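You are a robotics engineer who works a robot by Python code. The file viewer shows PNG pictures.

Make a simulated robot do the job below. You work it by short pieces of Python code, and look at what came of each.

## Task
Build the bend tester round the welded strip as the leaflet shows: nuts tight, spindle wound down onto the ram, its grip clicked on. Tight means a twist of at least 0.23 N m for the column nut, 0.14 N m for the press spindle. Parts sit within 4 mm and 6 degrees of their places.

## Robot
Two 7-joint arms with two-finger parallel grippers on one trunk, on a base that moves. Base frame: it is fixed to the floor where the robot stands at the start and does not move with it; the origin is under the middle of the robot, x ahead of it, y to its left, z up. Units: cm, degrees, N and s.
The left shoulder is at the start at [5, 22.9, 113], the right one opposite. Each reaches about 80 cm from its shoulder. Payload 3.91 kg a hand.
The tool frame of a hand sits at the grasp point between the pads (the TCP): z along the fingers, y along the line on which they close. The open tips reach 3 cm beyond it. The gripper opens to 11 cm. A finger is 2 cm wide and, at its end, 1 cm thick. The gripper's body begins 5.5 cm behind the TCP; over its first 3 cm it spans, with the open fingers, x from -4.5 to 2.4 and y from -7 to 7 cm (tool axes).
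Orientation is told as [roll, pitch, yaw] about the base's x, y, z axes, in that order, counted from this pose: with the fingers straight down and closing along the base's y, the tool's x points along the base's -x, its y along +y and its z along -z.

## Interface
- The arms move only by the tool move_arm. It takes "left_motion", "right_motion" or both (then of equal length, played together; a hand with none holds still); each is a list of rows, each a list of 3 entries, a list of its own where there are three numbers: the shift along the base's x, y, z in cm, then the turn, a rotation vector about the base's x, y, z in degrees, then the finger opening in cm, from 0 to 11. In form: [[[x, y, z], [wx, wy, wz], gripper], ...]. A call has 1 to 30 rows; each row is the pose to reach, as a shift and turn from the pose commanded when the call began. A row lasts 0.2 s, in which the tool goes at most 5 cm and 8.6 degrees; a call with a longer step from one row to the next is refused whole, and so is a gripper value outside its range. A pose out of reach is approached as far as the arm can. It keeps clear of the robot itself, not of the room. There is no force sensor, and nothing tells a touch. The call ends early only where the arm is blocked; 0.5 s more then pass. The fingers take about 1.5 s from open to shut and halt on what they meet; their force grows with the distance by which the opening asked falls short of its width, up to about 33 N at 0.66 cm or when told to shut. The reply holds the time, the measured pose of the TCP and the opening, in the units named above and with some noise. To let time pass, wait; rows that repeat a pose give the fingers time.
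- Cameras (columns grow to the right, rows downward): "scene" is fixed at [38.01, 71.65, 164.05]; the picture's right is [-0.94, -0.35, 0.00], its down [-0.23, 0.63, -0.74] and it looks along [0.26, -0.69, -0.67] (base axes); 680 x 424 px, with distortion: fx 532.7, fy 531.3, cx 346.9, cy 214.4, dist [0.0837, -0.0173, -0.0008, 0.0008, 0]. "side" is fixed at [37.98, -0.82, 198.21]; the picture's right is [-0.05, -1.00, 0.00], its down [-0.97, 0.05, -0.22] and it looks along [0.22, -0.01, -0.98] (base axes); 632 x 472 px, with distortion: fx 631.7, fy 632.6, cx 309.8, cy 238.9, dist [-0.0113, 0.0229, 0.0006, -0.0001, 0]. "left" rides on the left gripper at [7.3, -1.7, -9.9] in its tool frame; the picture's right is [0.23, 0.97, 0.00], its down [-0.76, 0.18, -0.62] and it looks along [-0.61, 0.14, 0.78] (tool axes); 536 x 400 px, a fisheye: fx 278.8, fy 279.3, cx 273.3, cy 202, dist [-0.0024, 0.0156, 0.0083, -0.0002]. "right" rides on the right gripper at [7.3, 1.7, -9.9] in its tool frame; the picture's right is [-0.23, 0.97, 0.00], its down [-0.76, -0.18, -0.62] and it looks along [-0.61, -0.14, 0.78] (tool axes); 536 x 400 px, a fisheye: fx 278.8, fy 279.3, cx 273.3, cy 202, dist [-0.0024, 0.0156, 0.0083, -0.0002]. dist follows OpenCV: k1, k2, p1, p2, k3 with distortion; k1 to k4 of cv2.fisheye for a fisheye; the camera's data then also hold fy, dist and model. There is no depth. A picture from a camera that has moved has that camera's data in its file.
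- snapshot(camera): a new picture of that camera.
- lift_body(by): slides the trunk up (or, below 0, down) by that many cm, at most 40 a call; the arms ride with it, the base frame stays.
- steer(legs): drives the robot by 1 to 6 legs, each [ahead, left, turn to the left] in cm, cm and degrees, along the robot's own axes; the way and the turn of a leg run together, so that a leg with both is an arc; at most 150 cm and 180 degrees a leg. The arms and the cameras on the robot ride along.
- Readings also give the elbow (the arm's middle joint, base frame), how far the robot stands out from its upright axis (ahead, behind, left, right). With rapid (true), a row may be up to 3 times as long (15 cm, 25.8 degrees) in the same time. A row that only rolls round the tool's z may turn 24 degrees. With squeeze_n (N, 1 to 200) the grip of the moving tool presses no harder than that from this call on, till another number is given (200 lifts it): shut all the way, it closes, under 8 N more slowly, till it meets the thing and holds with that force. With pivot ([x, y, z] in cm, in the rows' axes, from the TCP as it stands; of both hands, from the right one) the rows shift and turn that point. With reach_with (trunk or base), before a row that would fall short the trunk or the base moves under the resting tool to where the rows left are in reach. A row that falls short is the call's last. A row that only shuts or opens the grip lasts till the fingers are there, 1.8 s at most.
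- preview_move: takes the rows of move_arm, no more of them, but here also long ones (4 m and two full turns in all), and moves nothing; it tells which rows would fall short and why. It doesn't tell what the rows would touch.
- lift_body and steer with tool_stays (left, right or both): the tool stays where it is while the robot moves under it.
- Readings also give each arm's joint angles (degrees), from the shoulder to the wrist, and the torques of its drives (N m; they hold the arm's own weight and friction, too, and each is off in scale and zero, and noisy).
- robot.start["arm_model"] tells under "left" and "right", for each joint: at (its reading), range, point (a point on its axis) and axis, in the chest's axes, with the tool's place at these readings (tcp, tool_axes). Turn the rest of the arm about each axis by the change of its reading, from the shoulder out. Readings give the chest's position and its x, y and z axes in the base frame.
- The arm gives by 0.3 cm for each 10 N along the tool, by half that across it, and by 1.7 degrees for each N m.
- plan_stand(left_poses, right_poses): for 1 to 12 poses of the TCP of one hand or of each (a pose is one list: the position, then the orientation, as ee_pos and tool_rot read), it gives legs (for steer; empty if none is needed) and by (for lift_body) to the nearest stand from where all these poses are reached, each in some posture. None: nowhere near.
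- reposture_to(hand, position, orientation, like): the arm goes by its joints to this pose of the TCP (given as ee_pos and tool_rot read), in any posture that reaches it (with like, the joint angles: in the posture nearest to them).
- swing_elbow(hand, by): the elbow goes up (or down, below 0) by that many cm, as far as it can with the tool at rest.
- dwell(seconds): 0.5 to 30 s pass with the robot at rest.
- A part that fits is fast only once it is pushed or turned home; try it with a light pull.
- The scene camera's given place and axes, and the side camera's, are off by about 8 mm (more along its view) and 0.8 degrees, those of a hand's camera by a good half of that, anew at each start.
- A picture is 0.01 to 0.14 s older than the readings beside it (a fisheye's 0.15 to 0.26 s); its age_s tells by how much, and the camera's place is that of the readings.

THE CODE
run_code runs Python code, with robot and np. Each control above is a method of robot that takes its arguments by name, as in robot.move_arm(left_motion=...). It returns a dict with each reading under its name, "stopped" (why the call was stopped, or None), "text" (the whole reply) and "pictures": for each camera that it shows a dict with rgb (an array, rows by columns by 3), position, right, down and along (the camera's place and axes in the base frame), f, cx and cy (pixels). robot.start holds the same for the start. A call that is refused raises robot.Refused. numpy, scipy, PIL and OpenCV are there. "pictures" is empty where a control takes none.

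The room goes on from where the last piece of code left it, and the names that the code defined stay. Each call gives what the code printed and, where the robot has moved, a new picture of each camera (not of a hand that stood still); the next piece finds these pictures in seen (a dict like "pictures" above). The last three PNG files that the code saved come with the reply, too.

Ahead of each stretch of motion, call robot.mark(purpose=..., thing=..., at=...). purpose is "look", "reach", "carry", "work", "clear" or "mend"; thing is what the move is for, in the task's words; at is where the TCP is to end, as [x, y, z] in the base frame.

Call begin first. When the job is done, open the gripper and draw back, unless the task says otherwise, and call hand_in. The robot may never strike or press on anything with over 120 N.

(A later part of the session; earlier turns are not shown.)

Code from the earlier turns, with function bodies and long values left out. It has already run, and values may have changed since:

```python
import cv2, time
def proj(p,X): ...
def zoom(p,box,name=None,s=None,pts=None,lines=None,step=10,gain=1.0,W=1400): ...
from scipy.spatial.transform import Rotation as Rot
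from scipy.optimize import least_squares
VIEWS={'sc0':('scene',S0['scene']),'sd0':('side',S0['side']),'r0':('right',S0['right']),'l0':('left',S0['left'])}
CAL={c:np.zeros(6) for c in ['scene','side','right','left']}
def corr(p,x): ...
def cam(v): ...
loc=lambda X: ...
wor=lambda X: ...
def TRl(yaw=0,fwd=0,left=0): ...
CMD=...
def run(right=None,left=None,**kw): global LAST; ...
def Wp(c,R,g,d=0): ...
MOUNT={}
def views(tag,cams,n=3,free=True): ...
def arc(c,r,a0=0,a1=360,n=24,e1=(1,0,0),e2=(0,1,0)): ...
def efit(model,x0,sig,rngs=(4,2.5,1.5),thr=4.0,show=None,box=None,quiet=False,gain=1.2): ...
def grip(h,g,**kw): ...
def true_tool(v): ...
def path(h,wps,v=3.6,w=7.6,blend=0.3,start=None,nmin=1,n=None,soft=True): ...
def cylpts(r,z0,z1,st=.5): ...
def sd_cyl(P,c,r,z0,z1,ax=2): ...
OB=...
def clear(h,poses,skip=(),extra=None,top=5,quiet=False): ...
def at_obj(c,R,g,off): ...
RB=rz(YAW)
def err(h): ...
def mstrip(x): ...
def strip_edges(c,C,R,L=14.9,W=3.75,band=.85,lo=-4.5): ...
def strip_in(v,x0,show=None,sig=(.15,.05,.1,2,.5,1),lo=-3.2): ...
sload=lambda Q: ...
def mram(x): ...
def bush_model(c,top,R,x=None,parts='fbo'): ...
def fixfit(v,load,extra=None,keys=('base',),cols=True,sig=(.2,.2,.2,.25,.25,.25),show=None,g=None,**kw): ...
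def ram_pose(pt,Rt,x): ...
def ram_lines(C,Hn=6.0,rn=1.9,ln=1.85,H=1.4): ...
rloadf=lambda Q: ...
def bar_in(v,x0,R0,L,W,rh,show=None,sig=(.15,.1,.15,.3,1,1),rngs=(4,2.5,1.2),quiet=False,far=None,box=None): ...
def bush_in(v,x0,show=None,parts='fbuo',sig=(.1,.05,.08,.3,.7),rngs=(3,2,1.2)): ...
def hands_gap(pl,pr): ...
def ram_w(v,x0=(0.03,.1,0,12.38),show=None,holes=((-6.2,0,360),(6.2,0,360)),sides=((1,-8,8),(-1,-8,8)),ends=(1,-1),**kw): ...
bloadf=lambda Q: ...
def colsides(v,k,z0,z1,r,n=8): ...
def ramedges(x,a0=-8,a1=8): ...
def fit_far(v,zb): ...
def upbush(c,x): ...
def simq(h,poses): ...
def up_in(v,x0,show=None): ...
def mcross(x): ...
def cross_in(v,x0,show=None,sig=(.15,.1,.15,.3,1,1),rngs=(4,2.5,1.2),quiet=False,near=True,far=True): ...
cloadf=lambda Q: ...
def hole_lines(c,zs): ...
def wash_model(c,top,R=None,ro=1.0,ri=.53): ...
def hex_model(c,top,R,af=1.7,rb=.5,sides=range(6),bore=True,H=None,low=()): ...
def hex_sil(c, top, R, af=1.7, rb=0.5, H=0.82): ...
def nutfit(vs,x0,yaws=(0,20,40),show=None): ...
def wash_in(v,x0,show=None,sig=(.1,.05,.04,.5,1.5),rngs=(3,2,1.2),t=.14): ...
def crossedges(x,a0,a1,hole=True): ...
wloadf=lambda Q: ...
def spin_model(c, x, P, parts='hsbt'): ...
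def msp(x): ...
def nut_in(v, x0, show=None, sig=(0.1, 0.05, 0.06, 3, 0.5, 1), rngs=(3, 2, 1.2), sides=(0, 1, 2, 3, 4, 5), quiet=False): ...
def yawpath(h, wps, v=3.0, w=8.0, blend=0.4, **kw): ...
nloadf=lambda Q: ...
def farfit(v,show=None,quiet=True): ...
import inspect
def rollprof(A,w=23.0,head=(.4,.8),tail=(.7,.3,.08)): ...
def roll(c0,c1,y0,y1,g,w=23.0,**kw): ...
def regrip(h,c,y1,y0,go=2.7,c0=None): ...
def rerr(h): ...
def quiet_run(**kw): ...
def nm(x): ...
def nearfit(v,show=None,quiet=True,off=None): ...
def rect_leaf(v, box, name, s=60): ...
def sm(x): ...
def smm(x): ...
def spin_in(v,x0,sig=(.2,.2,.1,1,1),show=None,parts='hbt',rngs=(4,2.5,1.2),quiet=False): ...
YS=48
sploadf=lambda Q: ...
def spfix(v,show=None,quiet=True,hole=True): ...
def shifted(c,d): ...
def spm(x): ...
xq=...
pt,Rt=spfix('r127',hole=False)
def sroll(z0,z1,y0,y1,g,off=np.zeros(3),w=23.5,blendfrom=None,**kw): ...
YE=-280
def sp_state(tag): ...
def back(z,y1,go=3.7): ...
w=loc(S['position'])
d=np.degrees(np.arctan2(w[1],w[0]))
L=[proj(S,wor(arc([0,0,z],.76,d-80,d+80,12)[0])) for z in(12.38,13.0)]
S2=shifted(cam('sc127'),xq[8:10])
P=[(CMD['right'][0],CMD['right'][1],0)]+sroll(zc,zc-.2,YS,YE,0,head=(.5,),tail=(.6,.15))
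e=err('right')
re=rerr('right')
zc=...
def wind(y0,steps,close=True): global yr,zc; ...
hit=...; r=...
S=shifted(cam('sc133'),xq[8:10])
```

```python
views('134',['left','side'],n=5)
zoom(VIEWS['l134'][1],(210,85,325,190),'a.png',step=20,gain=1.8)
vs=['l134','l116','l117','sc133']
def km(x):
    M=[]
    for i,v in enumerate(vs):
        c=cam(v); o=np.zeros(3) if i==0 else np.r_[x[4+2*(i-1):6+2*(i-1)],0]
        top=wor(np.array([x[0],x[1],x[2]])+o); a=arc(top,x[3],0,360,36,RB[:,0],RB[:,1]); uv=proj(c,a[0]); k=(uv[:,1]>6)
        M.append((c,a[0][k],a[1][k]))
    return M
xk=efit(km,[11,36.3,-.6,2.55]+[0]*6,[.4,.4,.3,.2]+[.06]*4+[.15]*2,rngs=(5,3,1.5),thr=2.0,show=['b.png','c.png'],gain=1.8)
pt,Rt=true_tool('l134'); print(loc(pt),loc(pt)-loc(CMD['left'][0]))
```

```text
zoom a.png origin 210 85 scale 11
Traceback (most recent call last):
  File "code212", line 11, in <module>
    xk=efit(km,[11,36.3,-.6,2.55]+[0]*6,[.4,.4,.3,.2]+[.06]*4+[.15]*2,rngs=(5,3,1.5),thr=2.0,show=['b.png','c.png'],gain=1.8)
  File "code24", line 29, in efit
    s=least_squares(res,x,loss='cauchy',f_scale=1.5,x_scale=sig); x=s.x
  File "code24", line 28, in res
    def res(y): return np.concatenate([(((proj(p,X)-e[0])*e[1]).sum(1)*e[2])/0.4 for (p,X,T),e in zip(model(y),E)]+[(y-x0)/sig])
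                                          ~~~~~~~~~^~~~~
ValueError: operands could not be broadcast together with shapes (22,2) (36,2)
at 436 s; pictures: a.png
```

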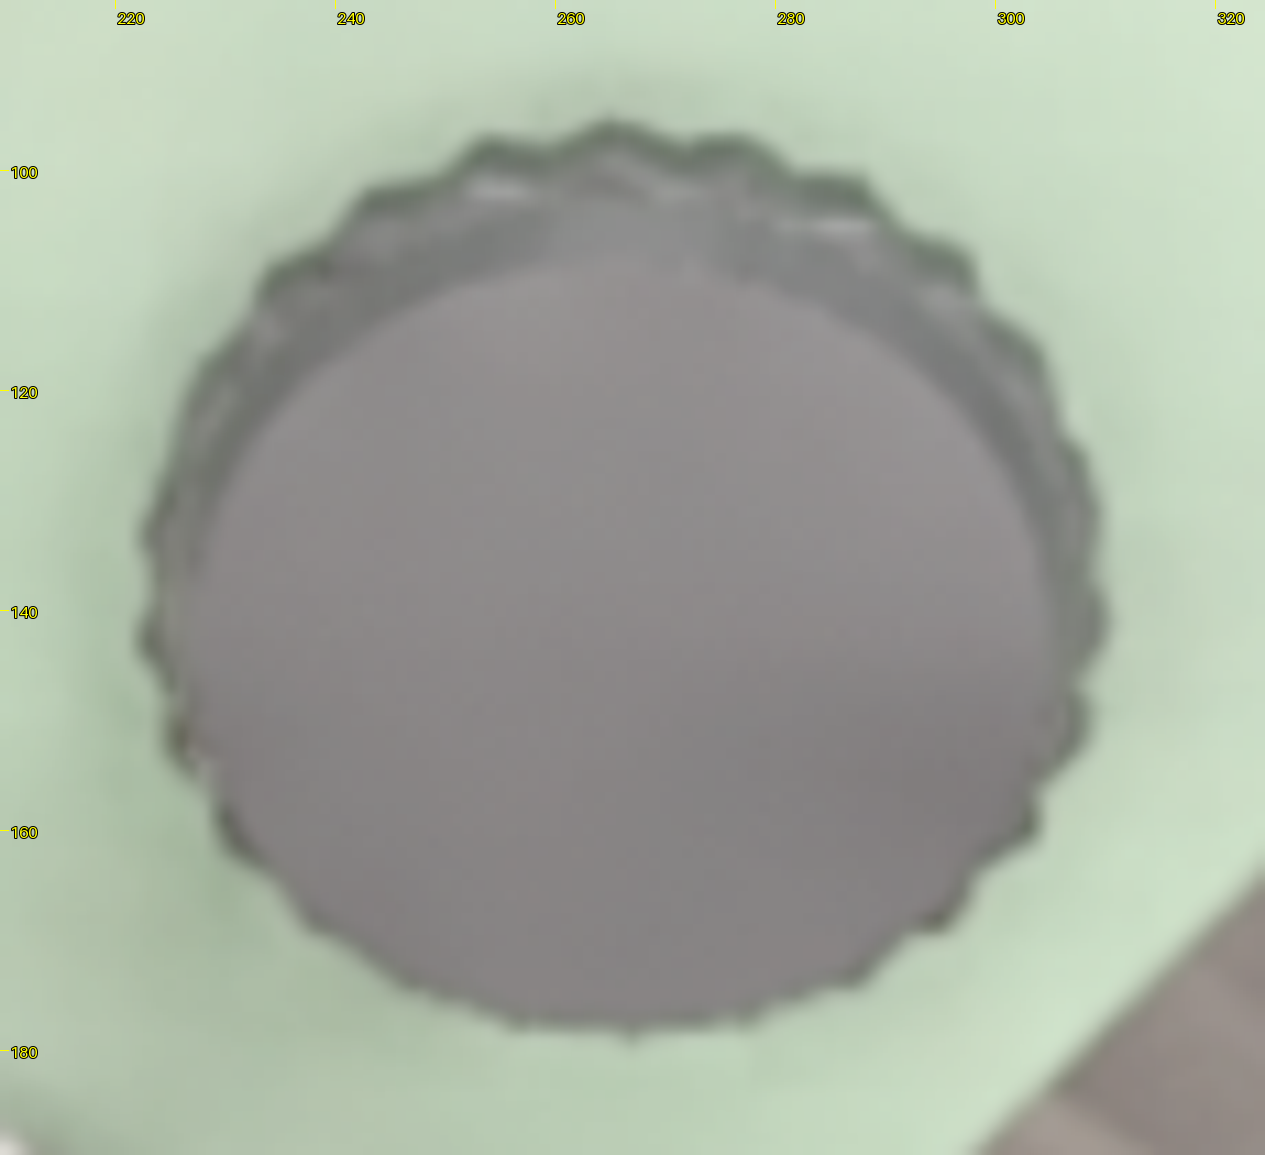

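```python
def knob_mask(c,base,R,P,ph,box,ss=6):
    ro,ri,h1,rt,h2=P; x0,y0,x1,y1=box; im=np.zeros(((y1-y0)*ss,(x1-x0)*ss),np.uint8)
    def poly(X):
        uv=(proj(c,base+X@R.T)-[x0-.5,y0-.5])*ss-.5; cv2.fillPoly(im,[np.round(uv*16).astype(np.int32)],255,cv2.LINE_8,4)
    a=np.radians(ph+7.5*np.arange(48)); rr=np.where(np.arange(48)%2==0,ro,ri)
    for z in np.linspace(0,h1,7): poly(np.c_[rr*np.cos(a),rr*np.sin(a),np.full(48,z)])
    a=np.radians(np.arange(0,360,5))
    for z in np.linspace(h1,h2,5): poly(np.c_[rt*np.cos(a),rt*np.sin(a),np.full(72,z)])
    m=cv2.resize(im.astype(np.float32)/255,(x1-x0,y1-y0),interpolation=cv2.INTER_AREA)
    return cv2.GaussianBlur(m,(0,0),.9)
def greenness(rgb):
    f=rgb.astype(np.float32); return f[...,1]
KB={'l134':(212,88,320,186),'l116':(105,0,228,66),'l117':(72,0,215,76)}
def kres(x):
    out=[]
    for i,(v,b) in enumerate(KB.items()):
        c=cam(v); o=np.zeros(3) if i==0 else np.r_[x[8+2*(i-1):10+2*(i-1)],0]
        m=knob_mask(c,wor(np.array([x[0],x[1],-1.83])+o),RB,x[2:7],x[7],b)
        G=greenness(c['rgb'])[b[1]:b[3],b[0]:b[2]]; W=KW[v]
        out.append(((KBG[v]*(1-m)+KFG[v]*m-G)/(KBG[v]-KFG[v]+1e-3)*W).ravel()*5)
    return np.concatenate(out+[(x-xk0)/ksig])
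def kprep(x):
    global KW,KBG,KFG; KW={};KBG={};KFG={}
    for i,(v,b) in enumerate(KB.items()):
        c=cam(v); o=np.zeros(3) if i==0 else np.r_[x[8+2*(i-1):10+2*(i-1)],0]
        m=knob_mask(c,wor(np.array([x[0],x[1],-1.83])+o),RB,x[2:7],x[7],b); G=greenness(c['rgb'])[b[1]:b[3],b[0]:b[2]]
        f=c['rgb'][b[1]:b[3],b[0]:b[2]].astype(np.float32)
        ins=cv2.erode((m>.5).astype(np.uint8),np.ones((5,5),np.uint8)).astype(np.float32); dil=cv2.dilate((m>.5).astype(np.uint8),np.ones((5,5),np.uint8)).astype(np.float32)
        out=(1-dil)*(f[...,1]>f[...,0]+8)
        bl=lambda a:cv2.GaussianBlur(a,(0,0),3)
        KBG[v]=bl(G*out)/(bl(out)+1e-6); KFG[v]=bl(G*ins)/(bl(ins)+1e-6)
        KW[v]=(cv2.dilate(dil.astype(np.uint8),np.ones((3,3),np.uint8))-cv2.erode(ins.astype(np.uint8),np.ones((3,3),np.uint8))).astype(np.float32)*(KBG[v]-KFG[v]>30)
ksig=np.array([.4,.4,.2,.2,.2,.2,.3,10]+[.05]*4); steps=np.array([.02]*7+[.7]+[.02]*4)
best=None
for ph in(0,5,10):
    xk0=np.array([11.0,36.3,2.87,2.7,.7,2.5,1.25,ph,0,0,0,0.]); x=xk0.copy()
    for it in range(3):
        kprep(x); s=least_squares(kres,x,jac=lambda y:np.array([(kres(y+e)-kres(y-e))/(2*e.sum()) for e in np.diag(steps)]).T,loss='soft_l1',max_nfev=8); x=s.x
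    with np.printoptions(precision=3): print(x,s.cost)
    if best is None or s.cost<best[0]: best=(s.cost,x)
xk=best[1]
pt,Rt=true_tool('l134'); print(loc(pt),loc(pt)-loc(CMD['left'][0]))
c=cam('l134'); a=np.radians(xk[7]+7.5*np.arange(49)); rr=np.where(np.arange(49)%2==0,xk[2],xk[3])
Ls=[proj(c,wor(np.c_[xk[0]+rr*np.cos(a),xk[1]+rr*np.sin(a),np.full(49,-1.83+z)])) for z in(0,xk[4])]+[proj(c,wor(arc([xk[0],xk[1],-1.83+xk[6]],xk[5],0,360,60)[0]))]
zoom(c,(210,85,325,190),'a.png',step=20,gain=1.8,lines=Ls)
```

```text
[11.19  36.36   2.775  2.91   0.926  2.586  1.343  1.394  0.032  0.085  0.064 -0.066] 390.29703582884906
[11.19  36.359  2.909  2.774  0.929  2.552  1.398  8.934  0.033  0.086  0.062 -0.066] 390.51646879447105
[11.192 36.361  2.911  2.775  0.923  2.553  1.394  8.916  0.032  0.085  0.062 -0.067] 388.52483069596155
[10.91 36.28  5.51] [ 0.01 -0.07  0.01]
zoom a.png origin 210 85 scale 11
at 436 s; pictures: a.png
```

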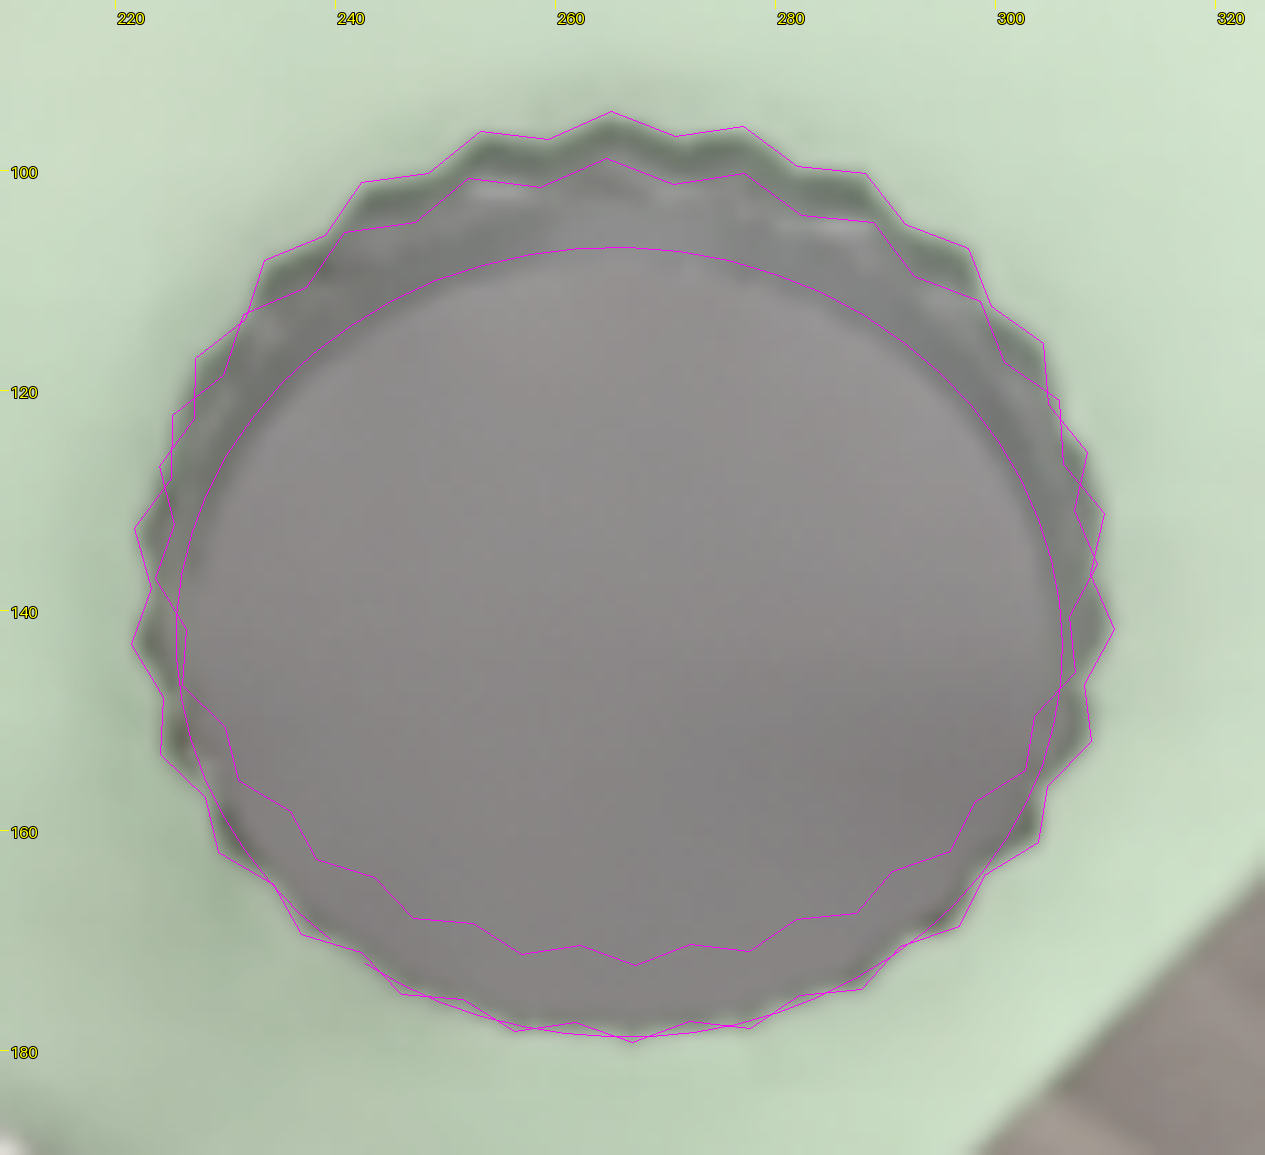

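```python
c0=loc(CMD['right'][0]); YK=31.4
PR=[(CMD['right'][0],CMD['right'][1],4.6)]+path('right',[Wp(c0+[0,0,5.2],TRl(yr),5),Wp([-3,-11,30],TRl(yr+15),5),Wp([-9,-27,30],TRl(yr+40),5)],v=3.6,blend=.4,start=(CMD['right'][0],CMD['right'][1],4.6))
PL=[tuple(CMD['left'])]*4+path('left',[Wp([11.18,36.43,3.2],TRl(YK),7.2),Wp([11.18,36.43,1.17],TRl(YK),7.0)],n=len(PR)-4)
OB['spinH']=lambda Q:np.minimum(sd_cyl(Q,(0,0),1.5,20.5,22.15),sd_cyl(Q,(0,0),.6,22,23))
print(len(PR),len(PL)); clear('right',PR,skip=('spin',),top=3); clear('left',PL,top=4); simq('right',PR)
robot.mark(purpose='reach',thing='grip',at=[float(a) for a in PL[-1][0]])
r=run(left=PL,right=PR)
views('135',['left','scene','side','right'],n=4)
zoom(VIEWS['l135'][1],(180,90,350,240),'a.png',step=20,gain=1.6)
```

```text
15 15
clearance ['finger-spinH 0.73 @0', 'finger-nutF 2.40 @0', 'finger-studF 2.55 @0']
clearance ['finger-table 0.09 @14', 'finger-grip 0.56 @14', 'finger-leaflet 2.13 @14', 'body-leaflet 4.85 @14']
0 [110.  12. -97.  84. -70.  90.   7.] 0.0 25
4 [120.  20. -98.  88. -62.  93.  -3.] 0.0 22
8 [ 125.   43. -100.  106.  -62.   97.  -26.] 0.0 18
12 [128.  61. -99. 114. -64. 104. -49.] 0.0 11
14 [128.  62. -99. 114. -64. 104. -49.] 0.0 11
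right loc [ -9.09 -27.18  29.89] err [-0.09 -0.18 -0.11] rot err [ 0.22 -0.05  0.06] grip 4.99 q [114.0, 62.1, -82.9, 114.5, -67.0, 110.0, -46.6] tau [8.43, -2.67, 3.76, -1.35, 0.04, -0.02, -0.08] t 439.2
left loc [11.21 36.36  1.07] err [ 0.03 -0.07 -0.1 ] rot err [-0.03 -0.14  0.06] grip 6.99 q [77.9, 44.4, -89.5, 60.9, -93.7, 78.7, -131.8] tau [12.94, 0.67, 5.02, 0.52, 0.11, -0.08, 0.0] t 439.2
zoom a.png origin 180 90 scale 7
at 439 s; pictures: scene, right, left, side, a.png
```

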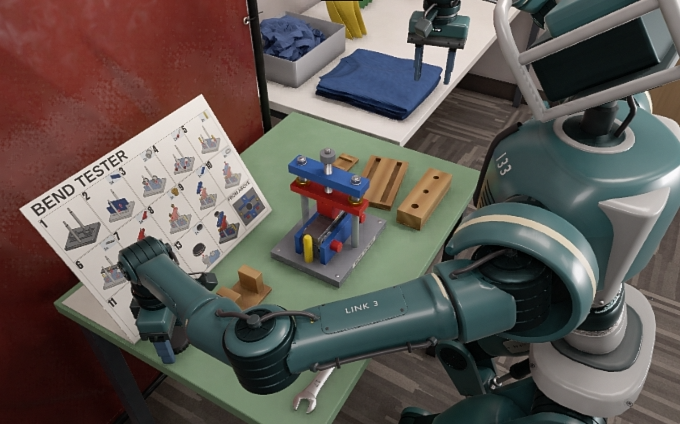

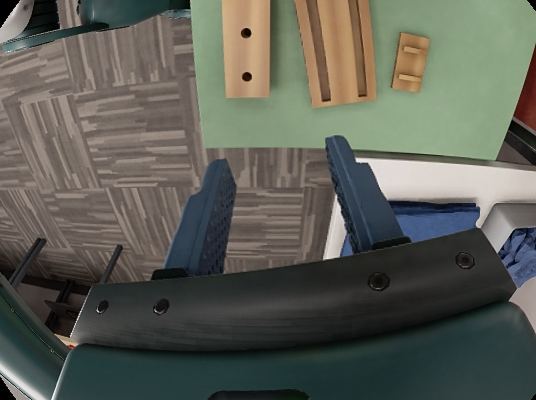

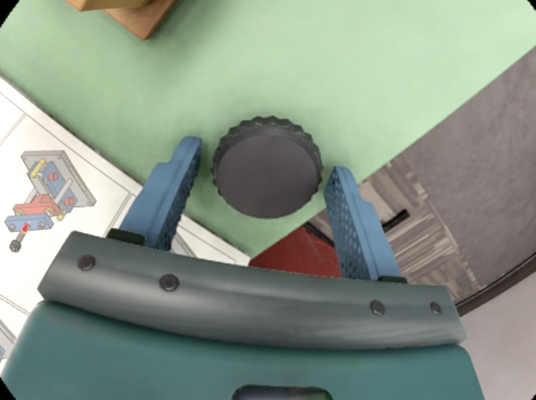

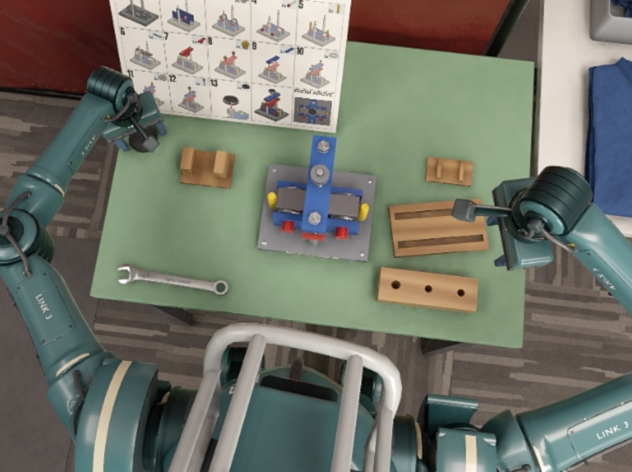

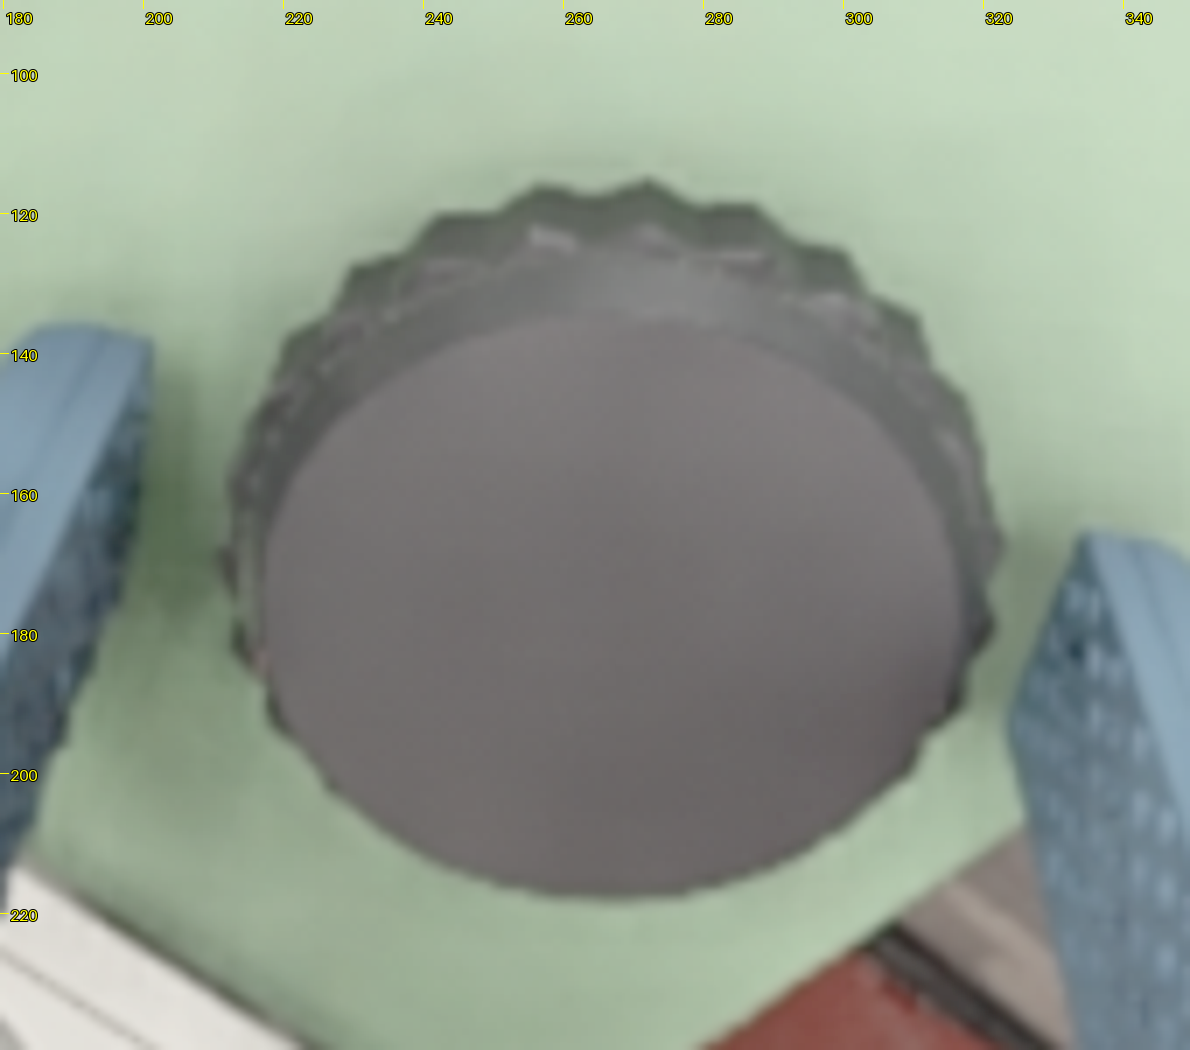

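```python
r=grip('left',0)
views('136',['left'],n=4,free=False)
KP=xk[2:7].copy()
def knob_in(v,x0,sig,show=None,b=(204,108,328,226),keep=None):
    c=dict(corr(MOUNT['left'],CAL['left']),rgb=VIEWS[v][1]['rgb']); x0=np.array(x0,float); sig=np.array(sig,float)
    def Rk(x): return Rot.from_rotvec(np.radians([x[3],x[4],0])).as_matrix()@np.diag([1,-1,-1.])
    mk=lambda x:knob_mask(c,x[:3],Rk(x),KP,x[5],b)
    f=c['rgb'][b[1]:b[3],b[0]:b[2]].astype(np.float32); G=f[...,1]; x=x0.copy(); bl=lambda a:cv2.GaussianBlur(a,(0,0),3)
    for it in range(3):
        m=(mk(x)>.5).astype(np.uint8); ins=cv2.erode(m,np.ones((5,5),np.uint8)).astype(np.float32); dil=cv2.dilate(m,np.ones((5,5),np.uint8)).astype(np.float32)
        out=(1-dil); BG=bl(G*out)/(bl(out)+1e-6); FG=bl(G*ins)/(bl(ins)+1e-6)
        W=(cv2.dilate(dil.astype(np.uint8),np.ones((3,3),np.uint8))-cv2.erode(ins.astype(np.uint8),np.ones((3,3),np.uint8))).astype(np.float32)*(BG-FG>30)
        def res(y): m=mk(y); return np.r_[((BG*(1-m)+FG*m-G)/(np.abs(BG-FG)+1e-3)*W).ravel()*2,(y-x0)/sig]
        st=np.array([.02,.02,.02,.3,.3,.7])
        x=least_squares(res,x,jac=lambda y:np.array([(res(y+e)-res(y-e))/(2*e.sum()) for e in np.diag(st)]).T,loss='soft_l1',max_nfev=8).x
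    with np.printoptions(precision=3): print('knob base in tool',x)
    if show:
        a=np.radians(x[5]+7.5*np.arange(49)); rr=np.where(np.arange(49)%2==0,KP[0],KP[1]); R=Rk(x)
        Ls=[proj(c,x[:3]+np.c_[rr*np.cos(a),rr*np.sin(a),np.full(49,z)]@R.T) for z in(0,KP[2])]+[proj(c,x[:3]+arc([0,0,KP[4]],KP[3],0,360,60)[0]@R.T)]
        zoom(c,(180,90,350,240),show,step=20,gain=1.6,lines=Ls)
    return x
xa=knob_in('l135',[0,0,2.93,0,0,7.5],[.3,.3,.05,.2,.2,5])
xb=knob_in('l136',[0,0,2.93,0,0,7.5],[.3,.3,.05,.5,.5,5],show='a.png')
# spindle top from the fixed cameras
zoom(VIEWS['sd135'][1],(295,130,345,235),'b.png',step=10,lines=[proj(cam('sd135'),wor(arc([0,0,22.15],1.5,0,360,30)[0])),proj(cam('sd135'),wor(arc([0,0,22.97],.5,0,360,30)[0]))])
S=shifted(cam('sc135'),xq[8:10]); zoom(S,(305,140,350,200),'c.png',step=10,lines=[proj(S,wor(arc([0,0,z],rr,0,360,30)[0])) for z,rr in((22.15,1.5),(20.55,1.5),(22.97,.5))])
```

```text
left loc [11.35 36.39  1.08] err [ 0.17 -0.04 -0.09] rot err [-0.09 -0.05  0.06] grip 5.67 q [77.9, 44.2, -89.4, 60.5, -93.7, 78.8, -132.0] tau [13.08, 0.98, 5.12, 0.29, 0.09, -0.08, -0.01] t 440.3
knob base in tool [-0.016  0.05   3.029  0.075  0.048  7.582]
knob base in tool [ 0.137 -0.034  2.911  0.259  1.317  6.983]
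zoom a.png origin 180 90 scale 7
zoom b.png origin 295 130 scale 11
zoom c.png origin 305 140 scale 19
at 440 s; pictures: scene, left, side, a.png, b.png, c.png
```

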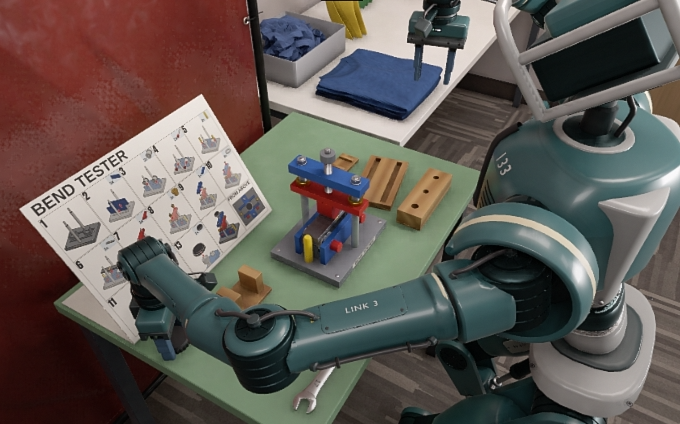

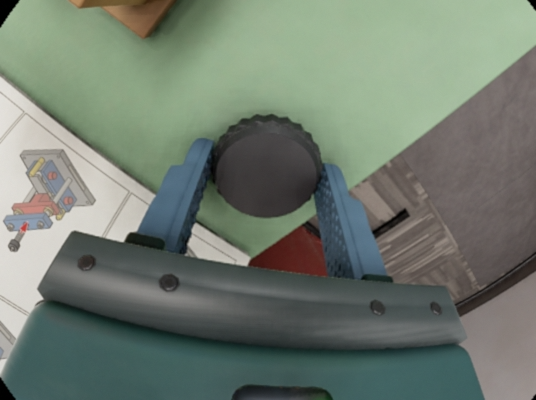

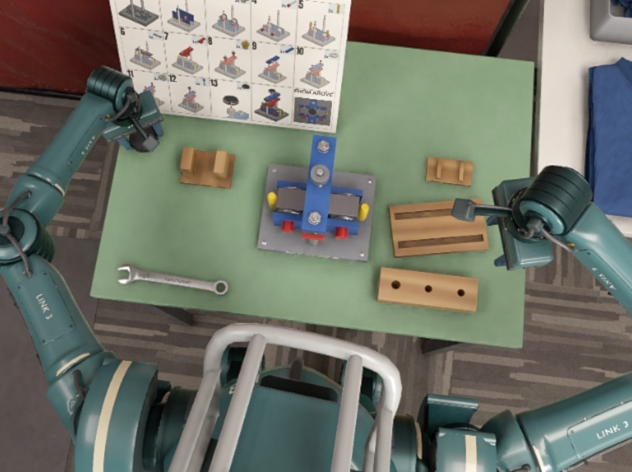

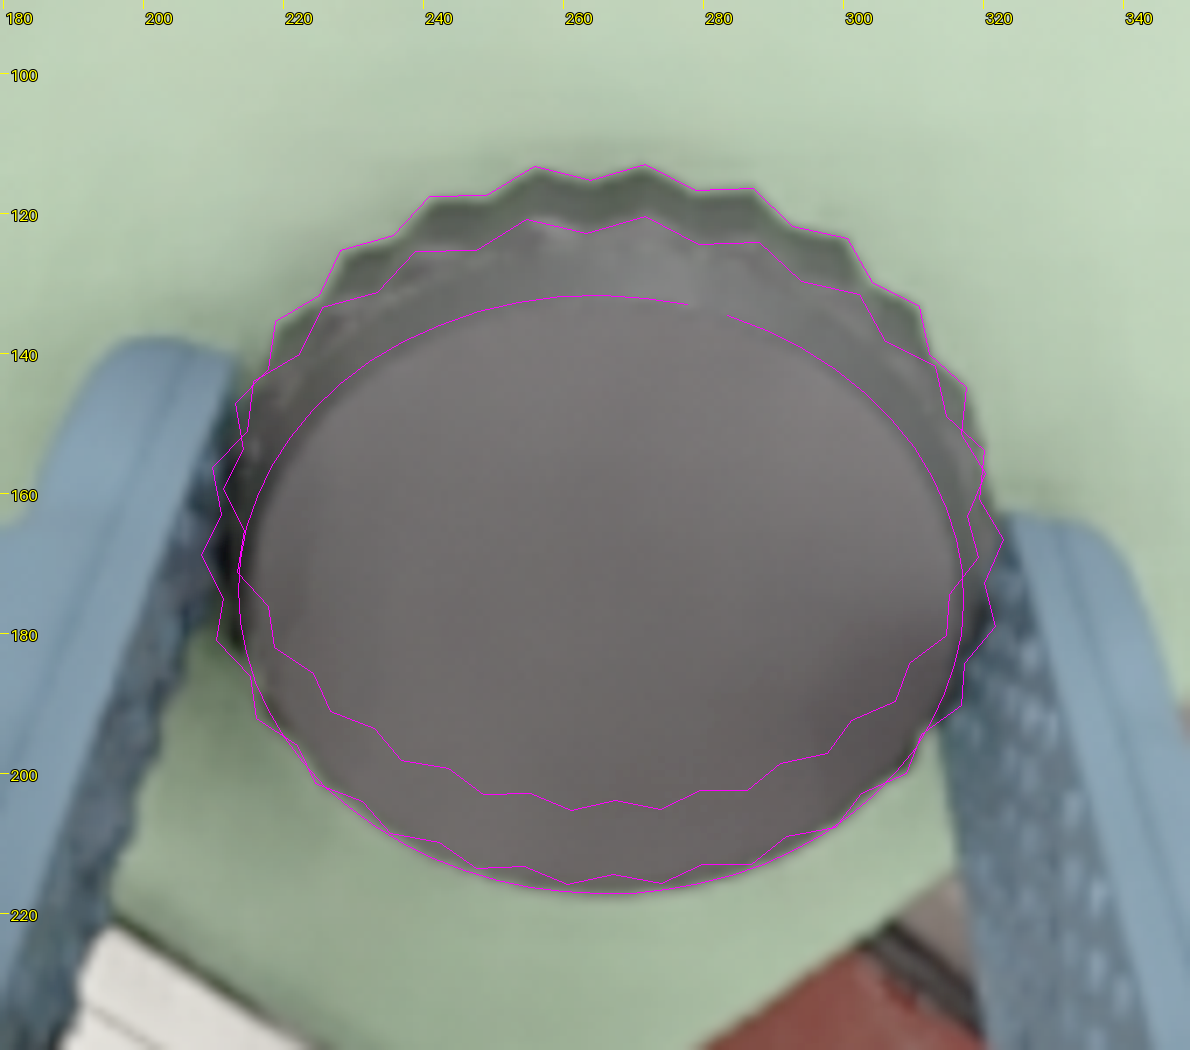

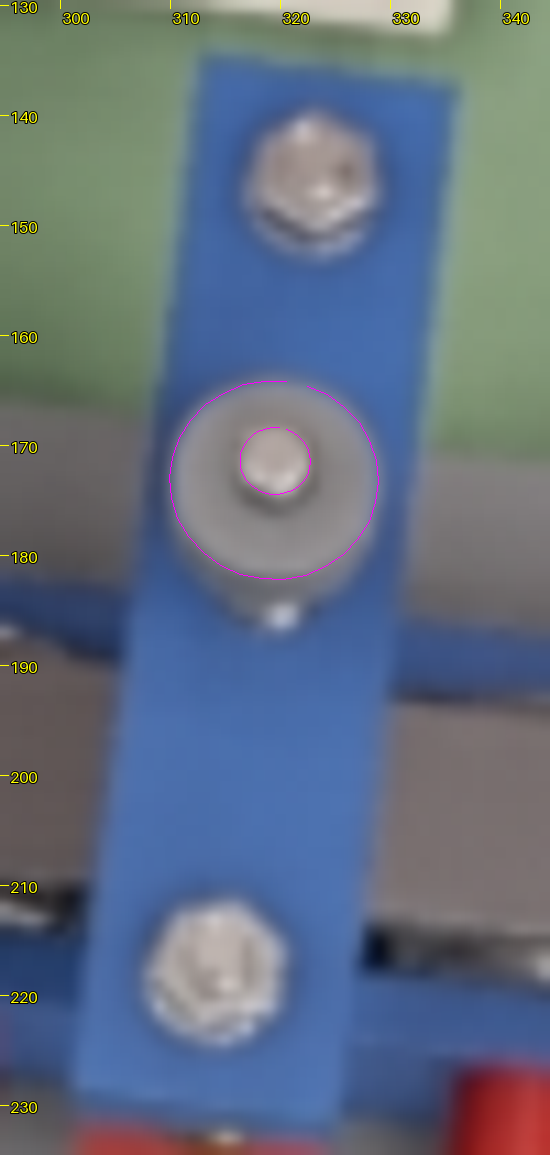

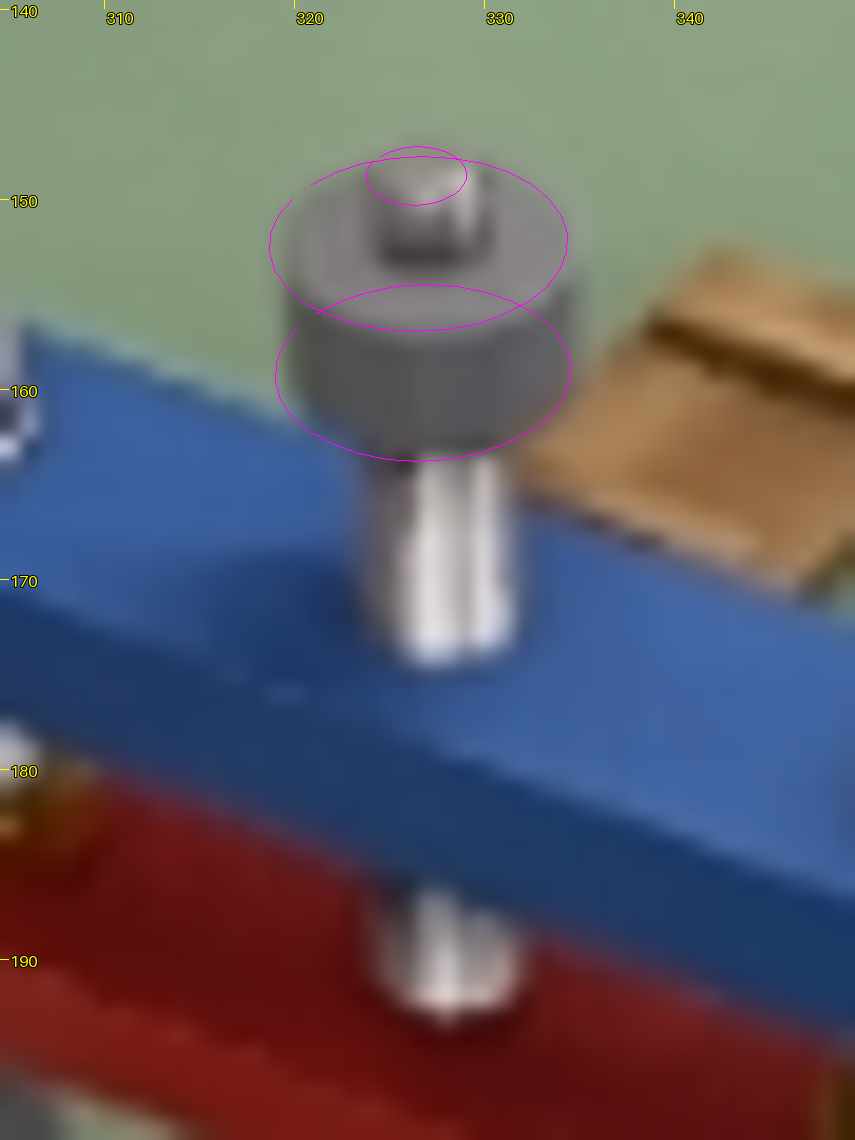

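```python
offK=np.array([.09,0,2.97]); YG=80
c0=loc(CMD['left'][0]); tgt=np.array([-.07,.04,23.55])
P=path('left',[Wp(c0+[0,0,5.5],TRl(YK),0),Wp([7,25,21],TRl(50),0),Wp([1,5.5,28.8],TRl(75),0),at_obj(tgt+[0,0,1.4],TRl(YG),0,offK),at_obj(tgt,TRl(YG),0,offK)],v=3.2,blend=.45)
kl=cylpts(2.9,1.55,3.0)
print(len(P)); simq('left',P); clear('left',P[1:],extra=kl,skip=('grip','spin'),top=6); hands_gap(P[-5:],[CMD['right']])
robot.mark(purpose='carry',thing='grip',at=[float(a) for a in wor([0,0,25.1])])
r=run(left=P)
views('137',['left','scene','side'],n=4)
zoom(VIEWS['l137'][1],(120,0,420,240),'a.png',step=20,gain=1.2)
zoom(VIEWS['sc137'][1],(285,110,375,200),'b.png',step=20,gain=1.2)
```

```text
21
0 [  79.   45.  -90.   62.  -93.   80. -132.] 0.0 35
4 [  92.   47.  -92.   75.  -89.   89. -114.] 0.0 26
8 [105.  42. -97.  84. -79.  94. -88.] 0.0 21
12 [ 115.   31. -100.   87.  -69.   94.  -60.] 0.0 21
16 [ 119.   14. -101.   82.  -61.   91.  -36.] 0.0 24
20 [ 118.   12. -101.   82.  -63.   89.  -32.] 0.0 26
clearance ['finger-spinH 0.64 @19', 'load-spinH 2.21 @19', 'finger-table 3.49 @0', 'load-table 3.82 @0', 'load-leaflet 4.21 @0', 'load-stand 5.19 @2']
hands gap [10.9  9.7  9.9 10.  10. ]
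left loc [-0.01  0.01 26.43] err [ 0.04 -0.12 -0.09] rot err [ 0.16 -0.23 -0.14] grip 0.0 q [107.6, 12.4, -87.0, 82.2, -74.0, 98.9, -28.8] tau [11.82, 0.88, 5.67, -0.94, 0.09, -0.12, -0.06] t 444.6
zoom a.png origin 120 0 scale 4
zoom b.png origin 285 110 scale 13
at 445 s; pictures: scene, left, side, a.png, b.png
```

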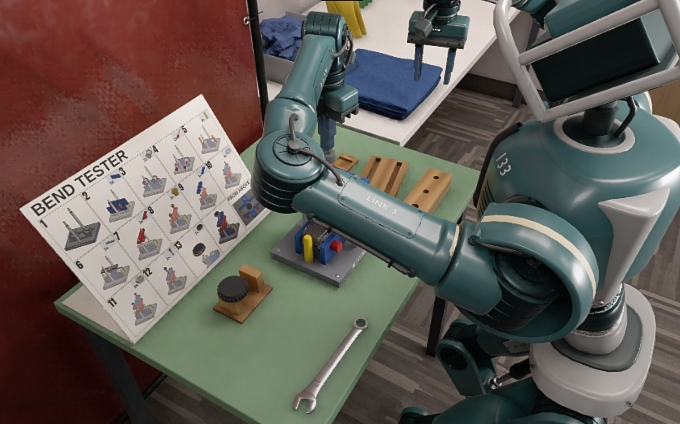

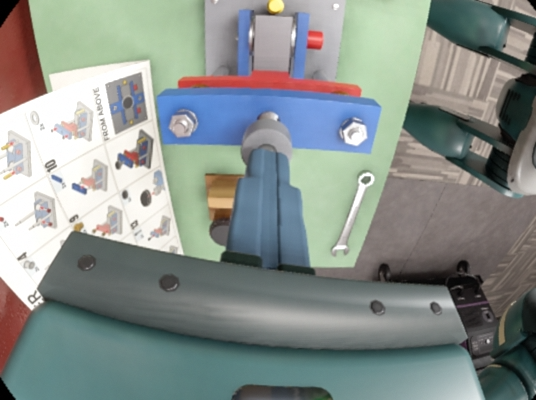

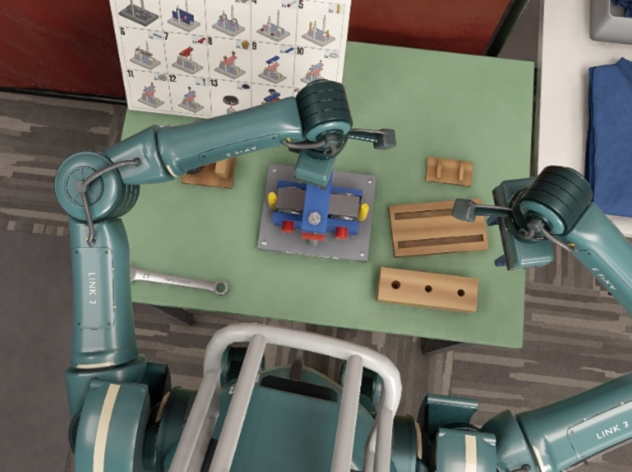

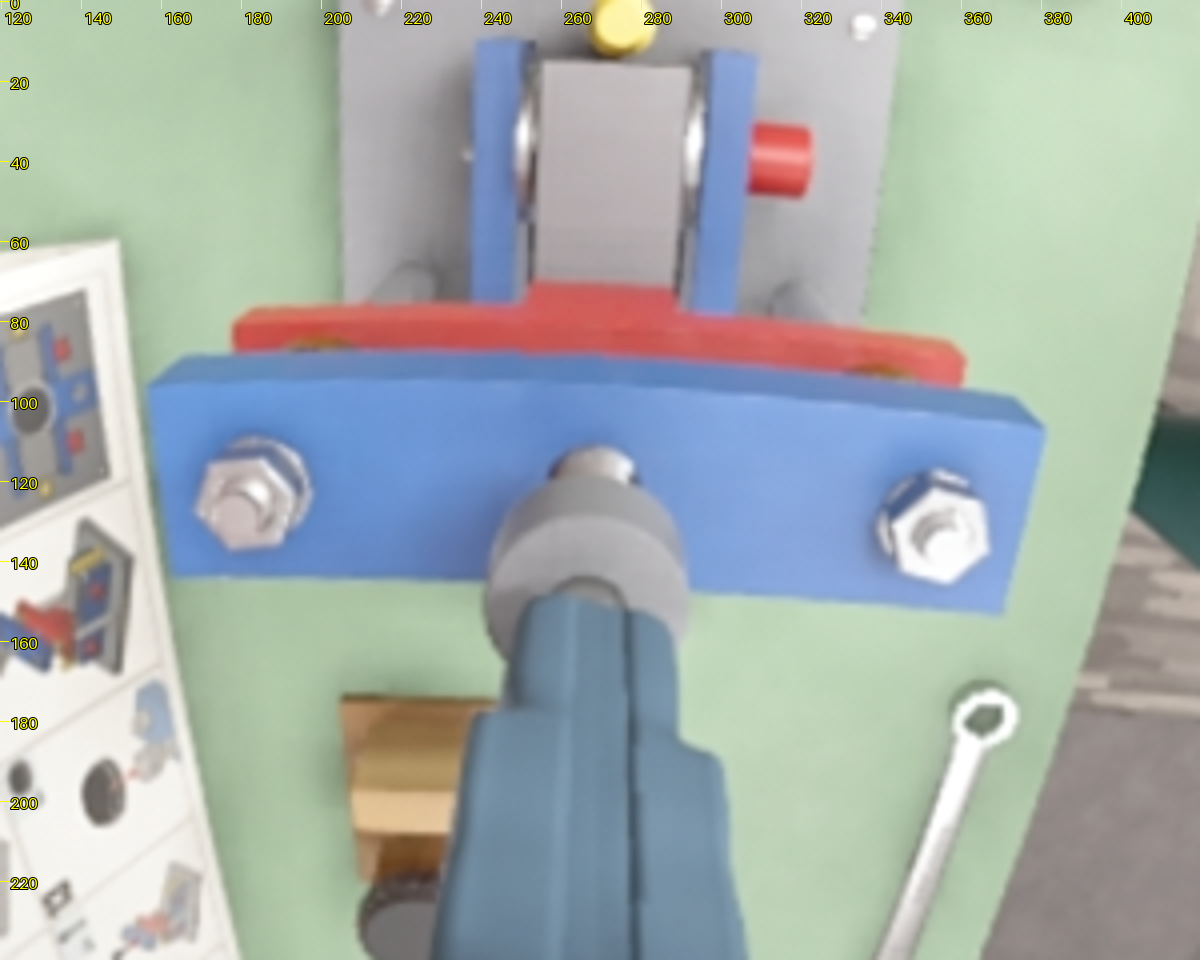

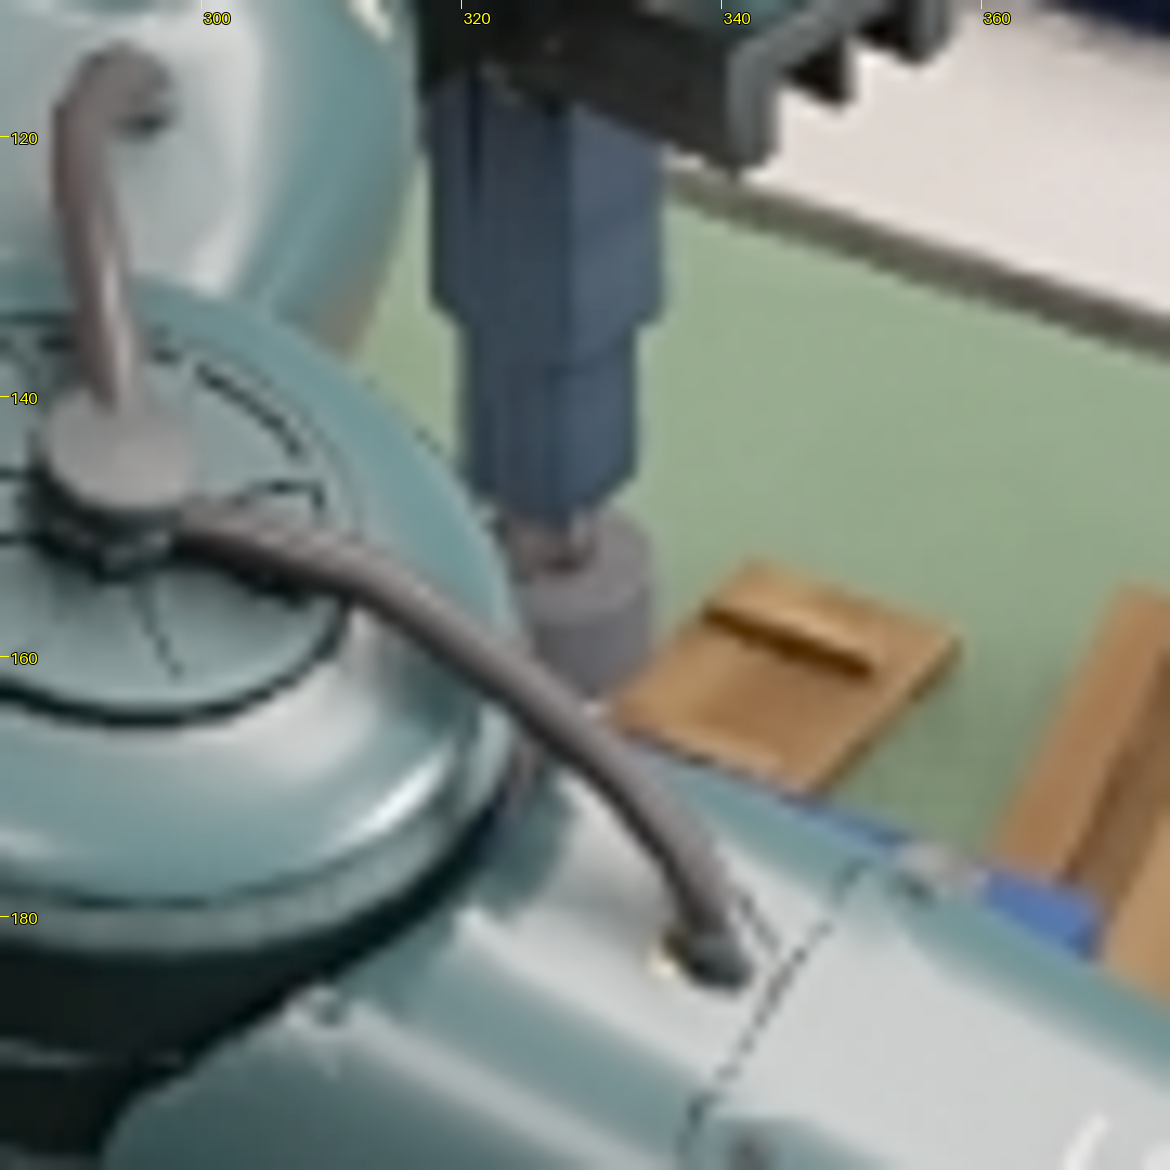

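```python
views('138',['scene','left'],n=8)
zoom(VIEWS['sc138'][1],(200,255,285,335),'a.png',step=10,gain=1.4)
zoom(VIEWS['sc135'][1],(200,255,285,335),'b.png',step=10,gain=1.4)
zoom(VIEWS['l138'][1],(190,165,260,255),'c.png',step=10,gain=1.4)
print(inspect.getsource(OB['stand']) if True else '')
```

```text
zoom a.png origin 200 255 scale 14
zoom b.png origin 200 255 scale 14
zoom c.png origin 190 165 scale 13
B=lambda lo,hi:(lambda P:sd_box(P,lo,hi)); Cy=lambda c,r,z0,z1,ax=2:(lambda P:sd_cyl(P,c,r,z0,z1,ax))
at 445 s; pictures: a.png, b.png, c.png
```

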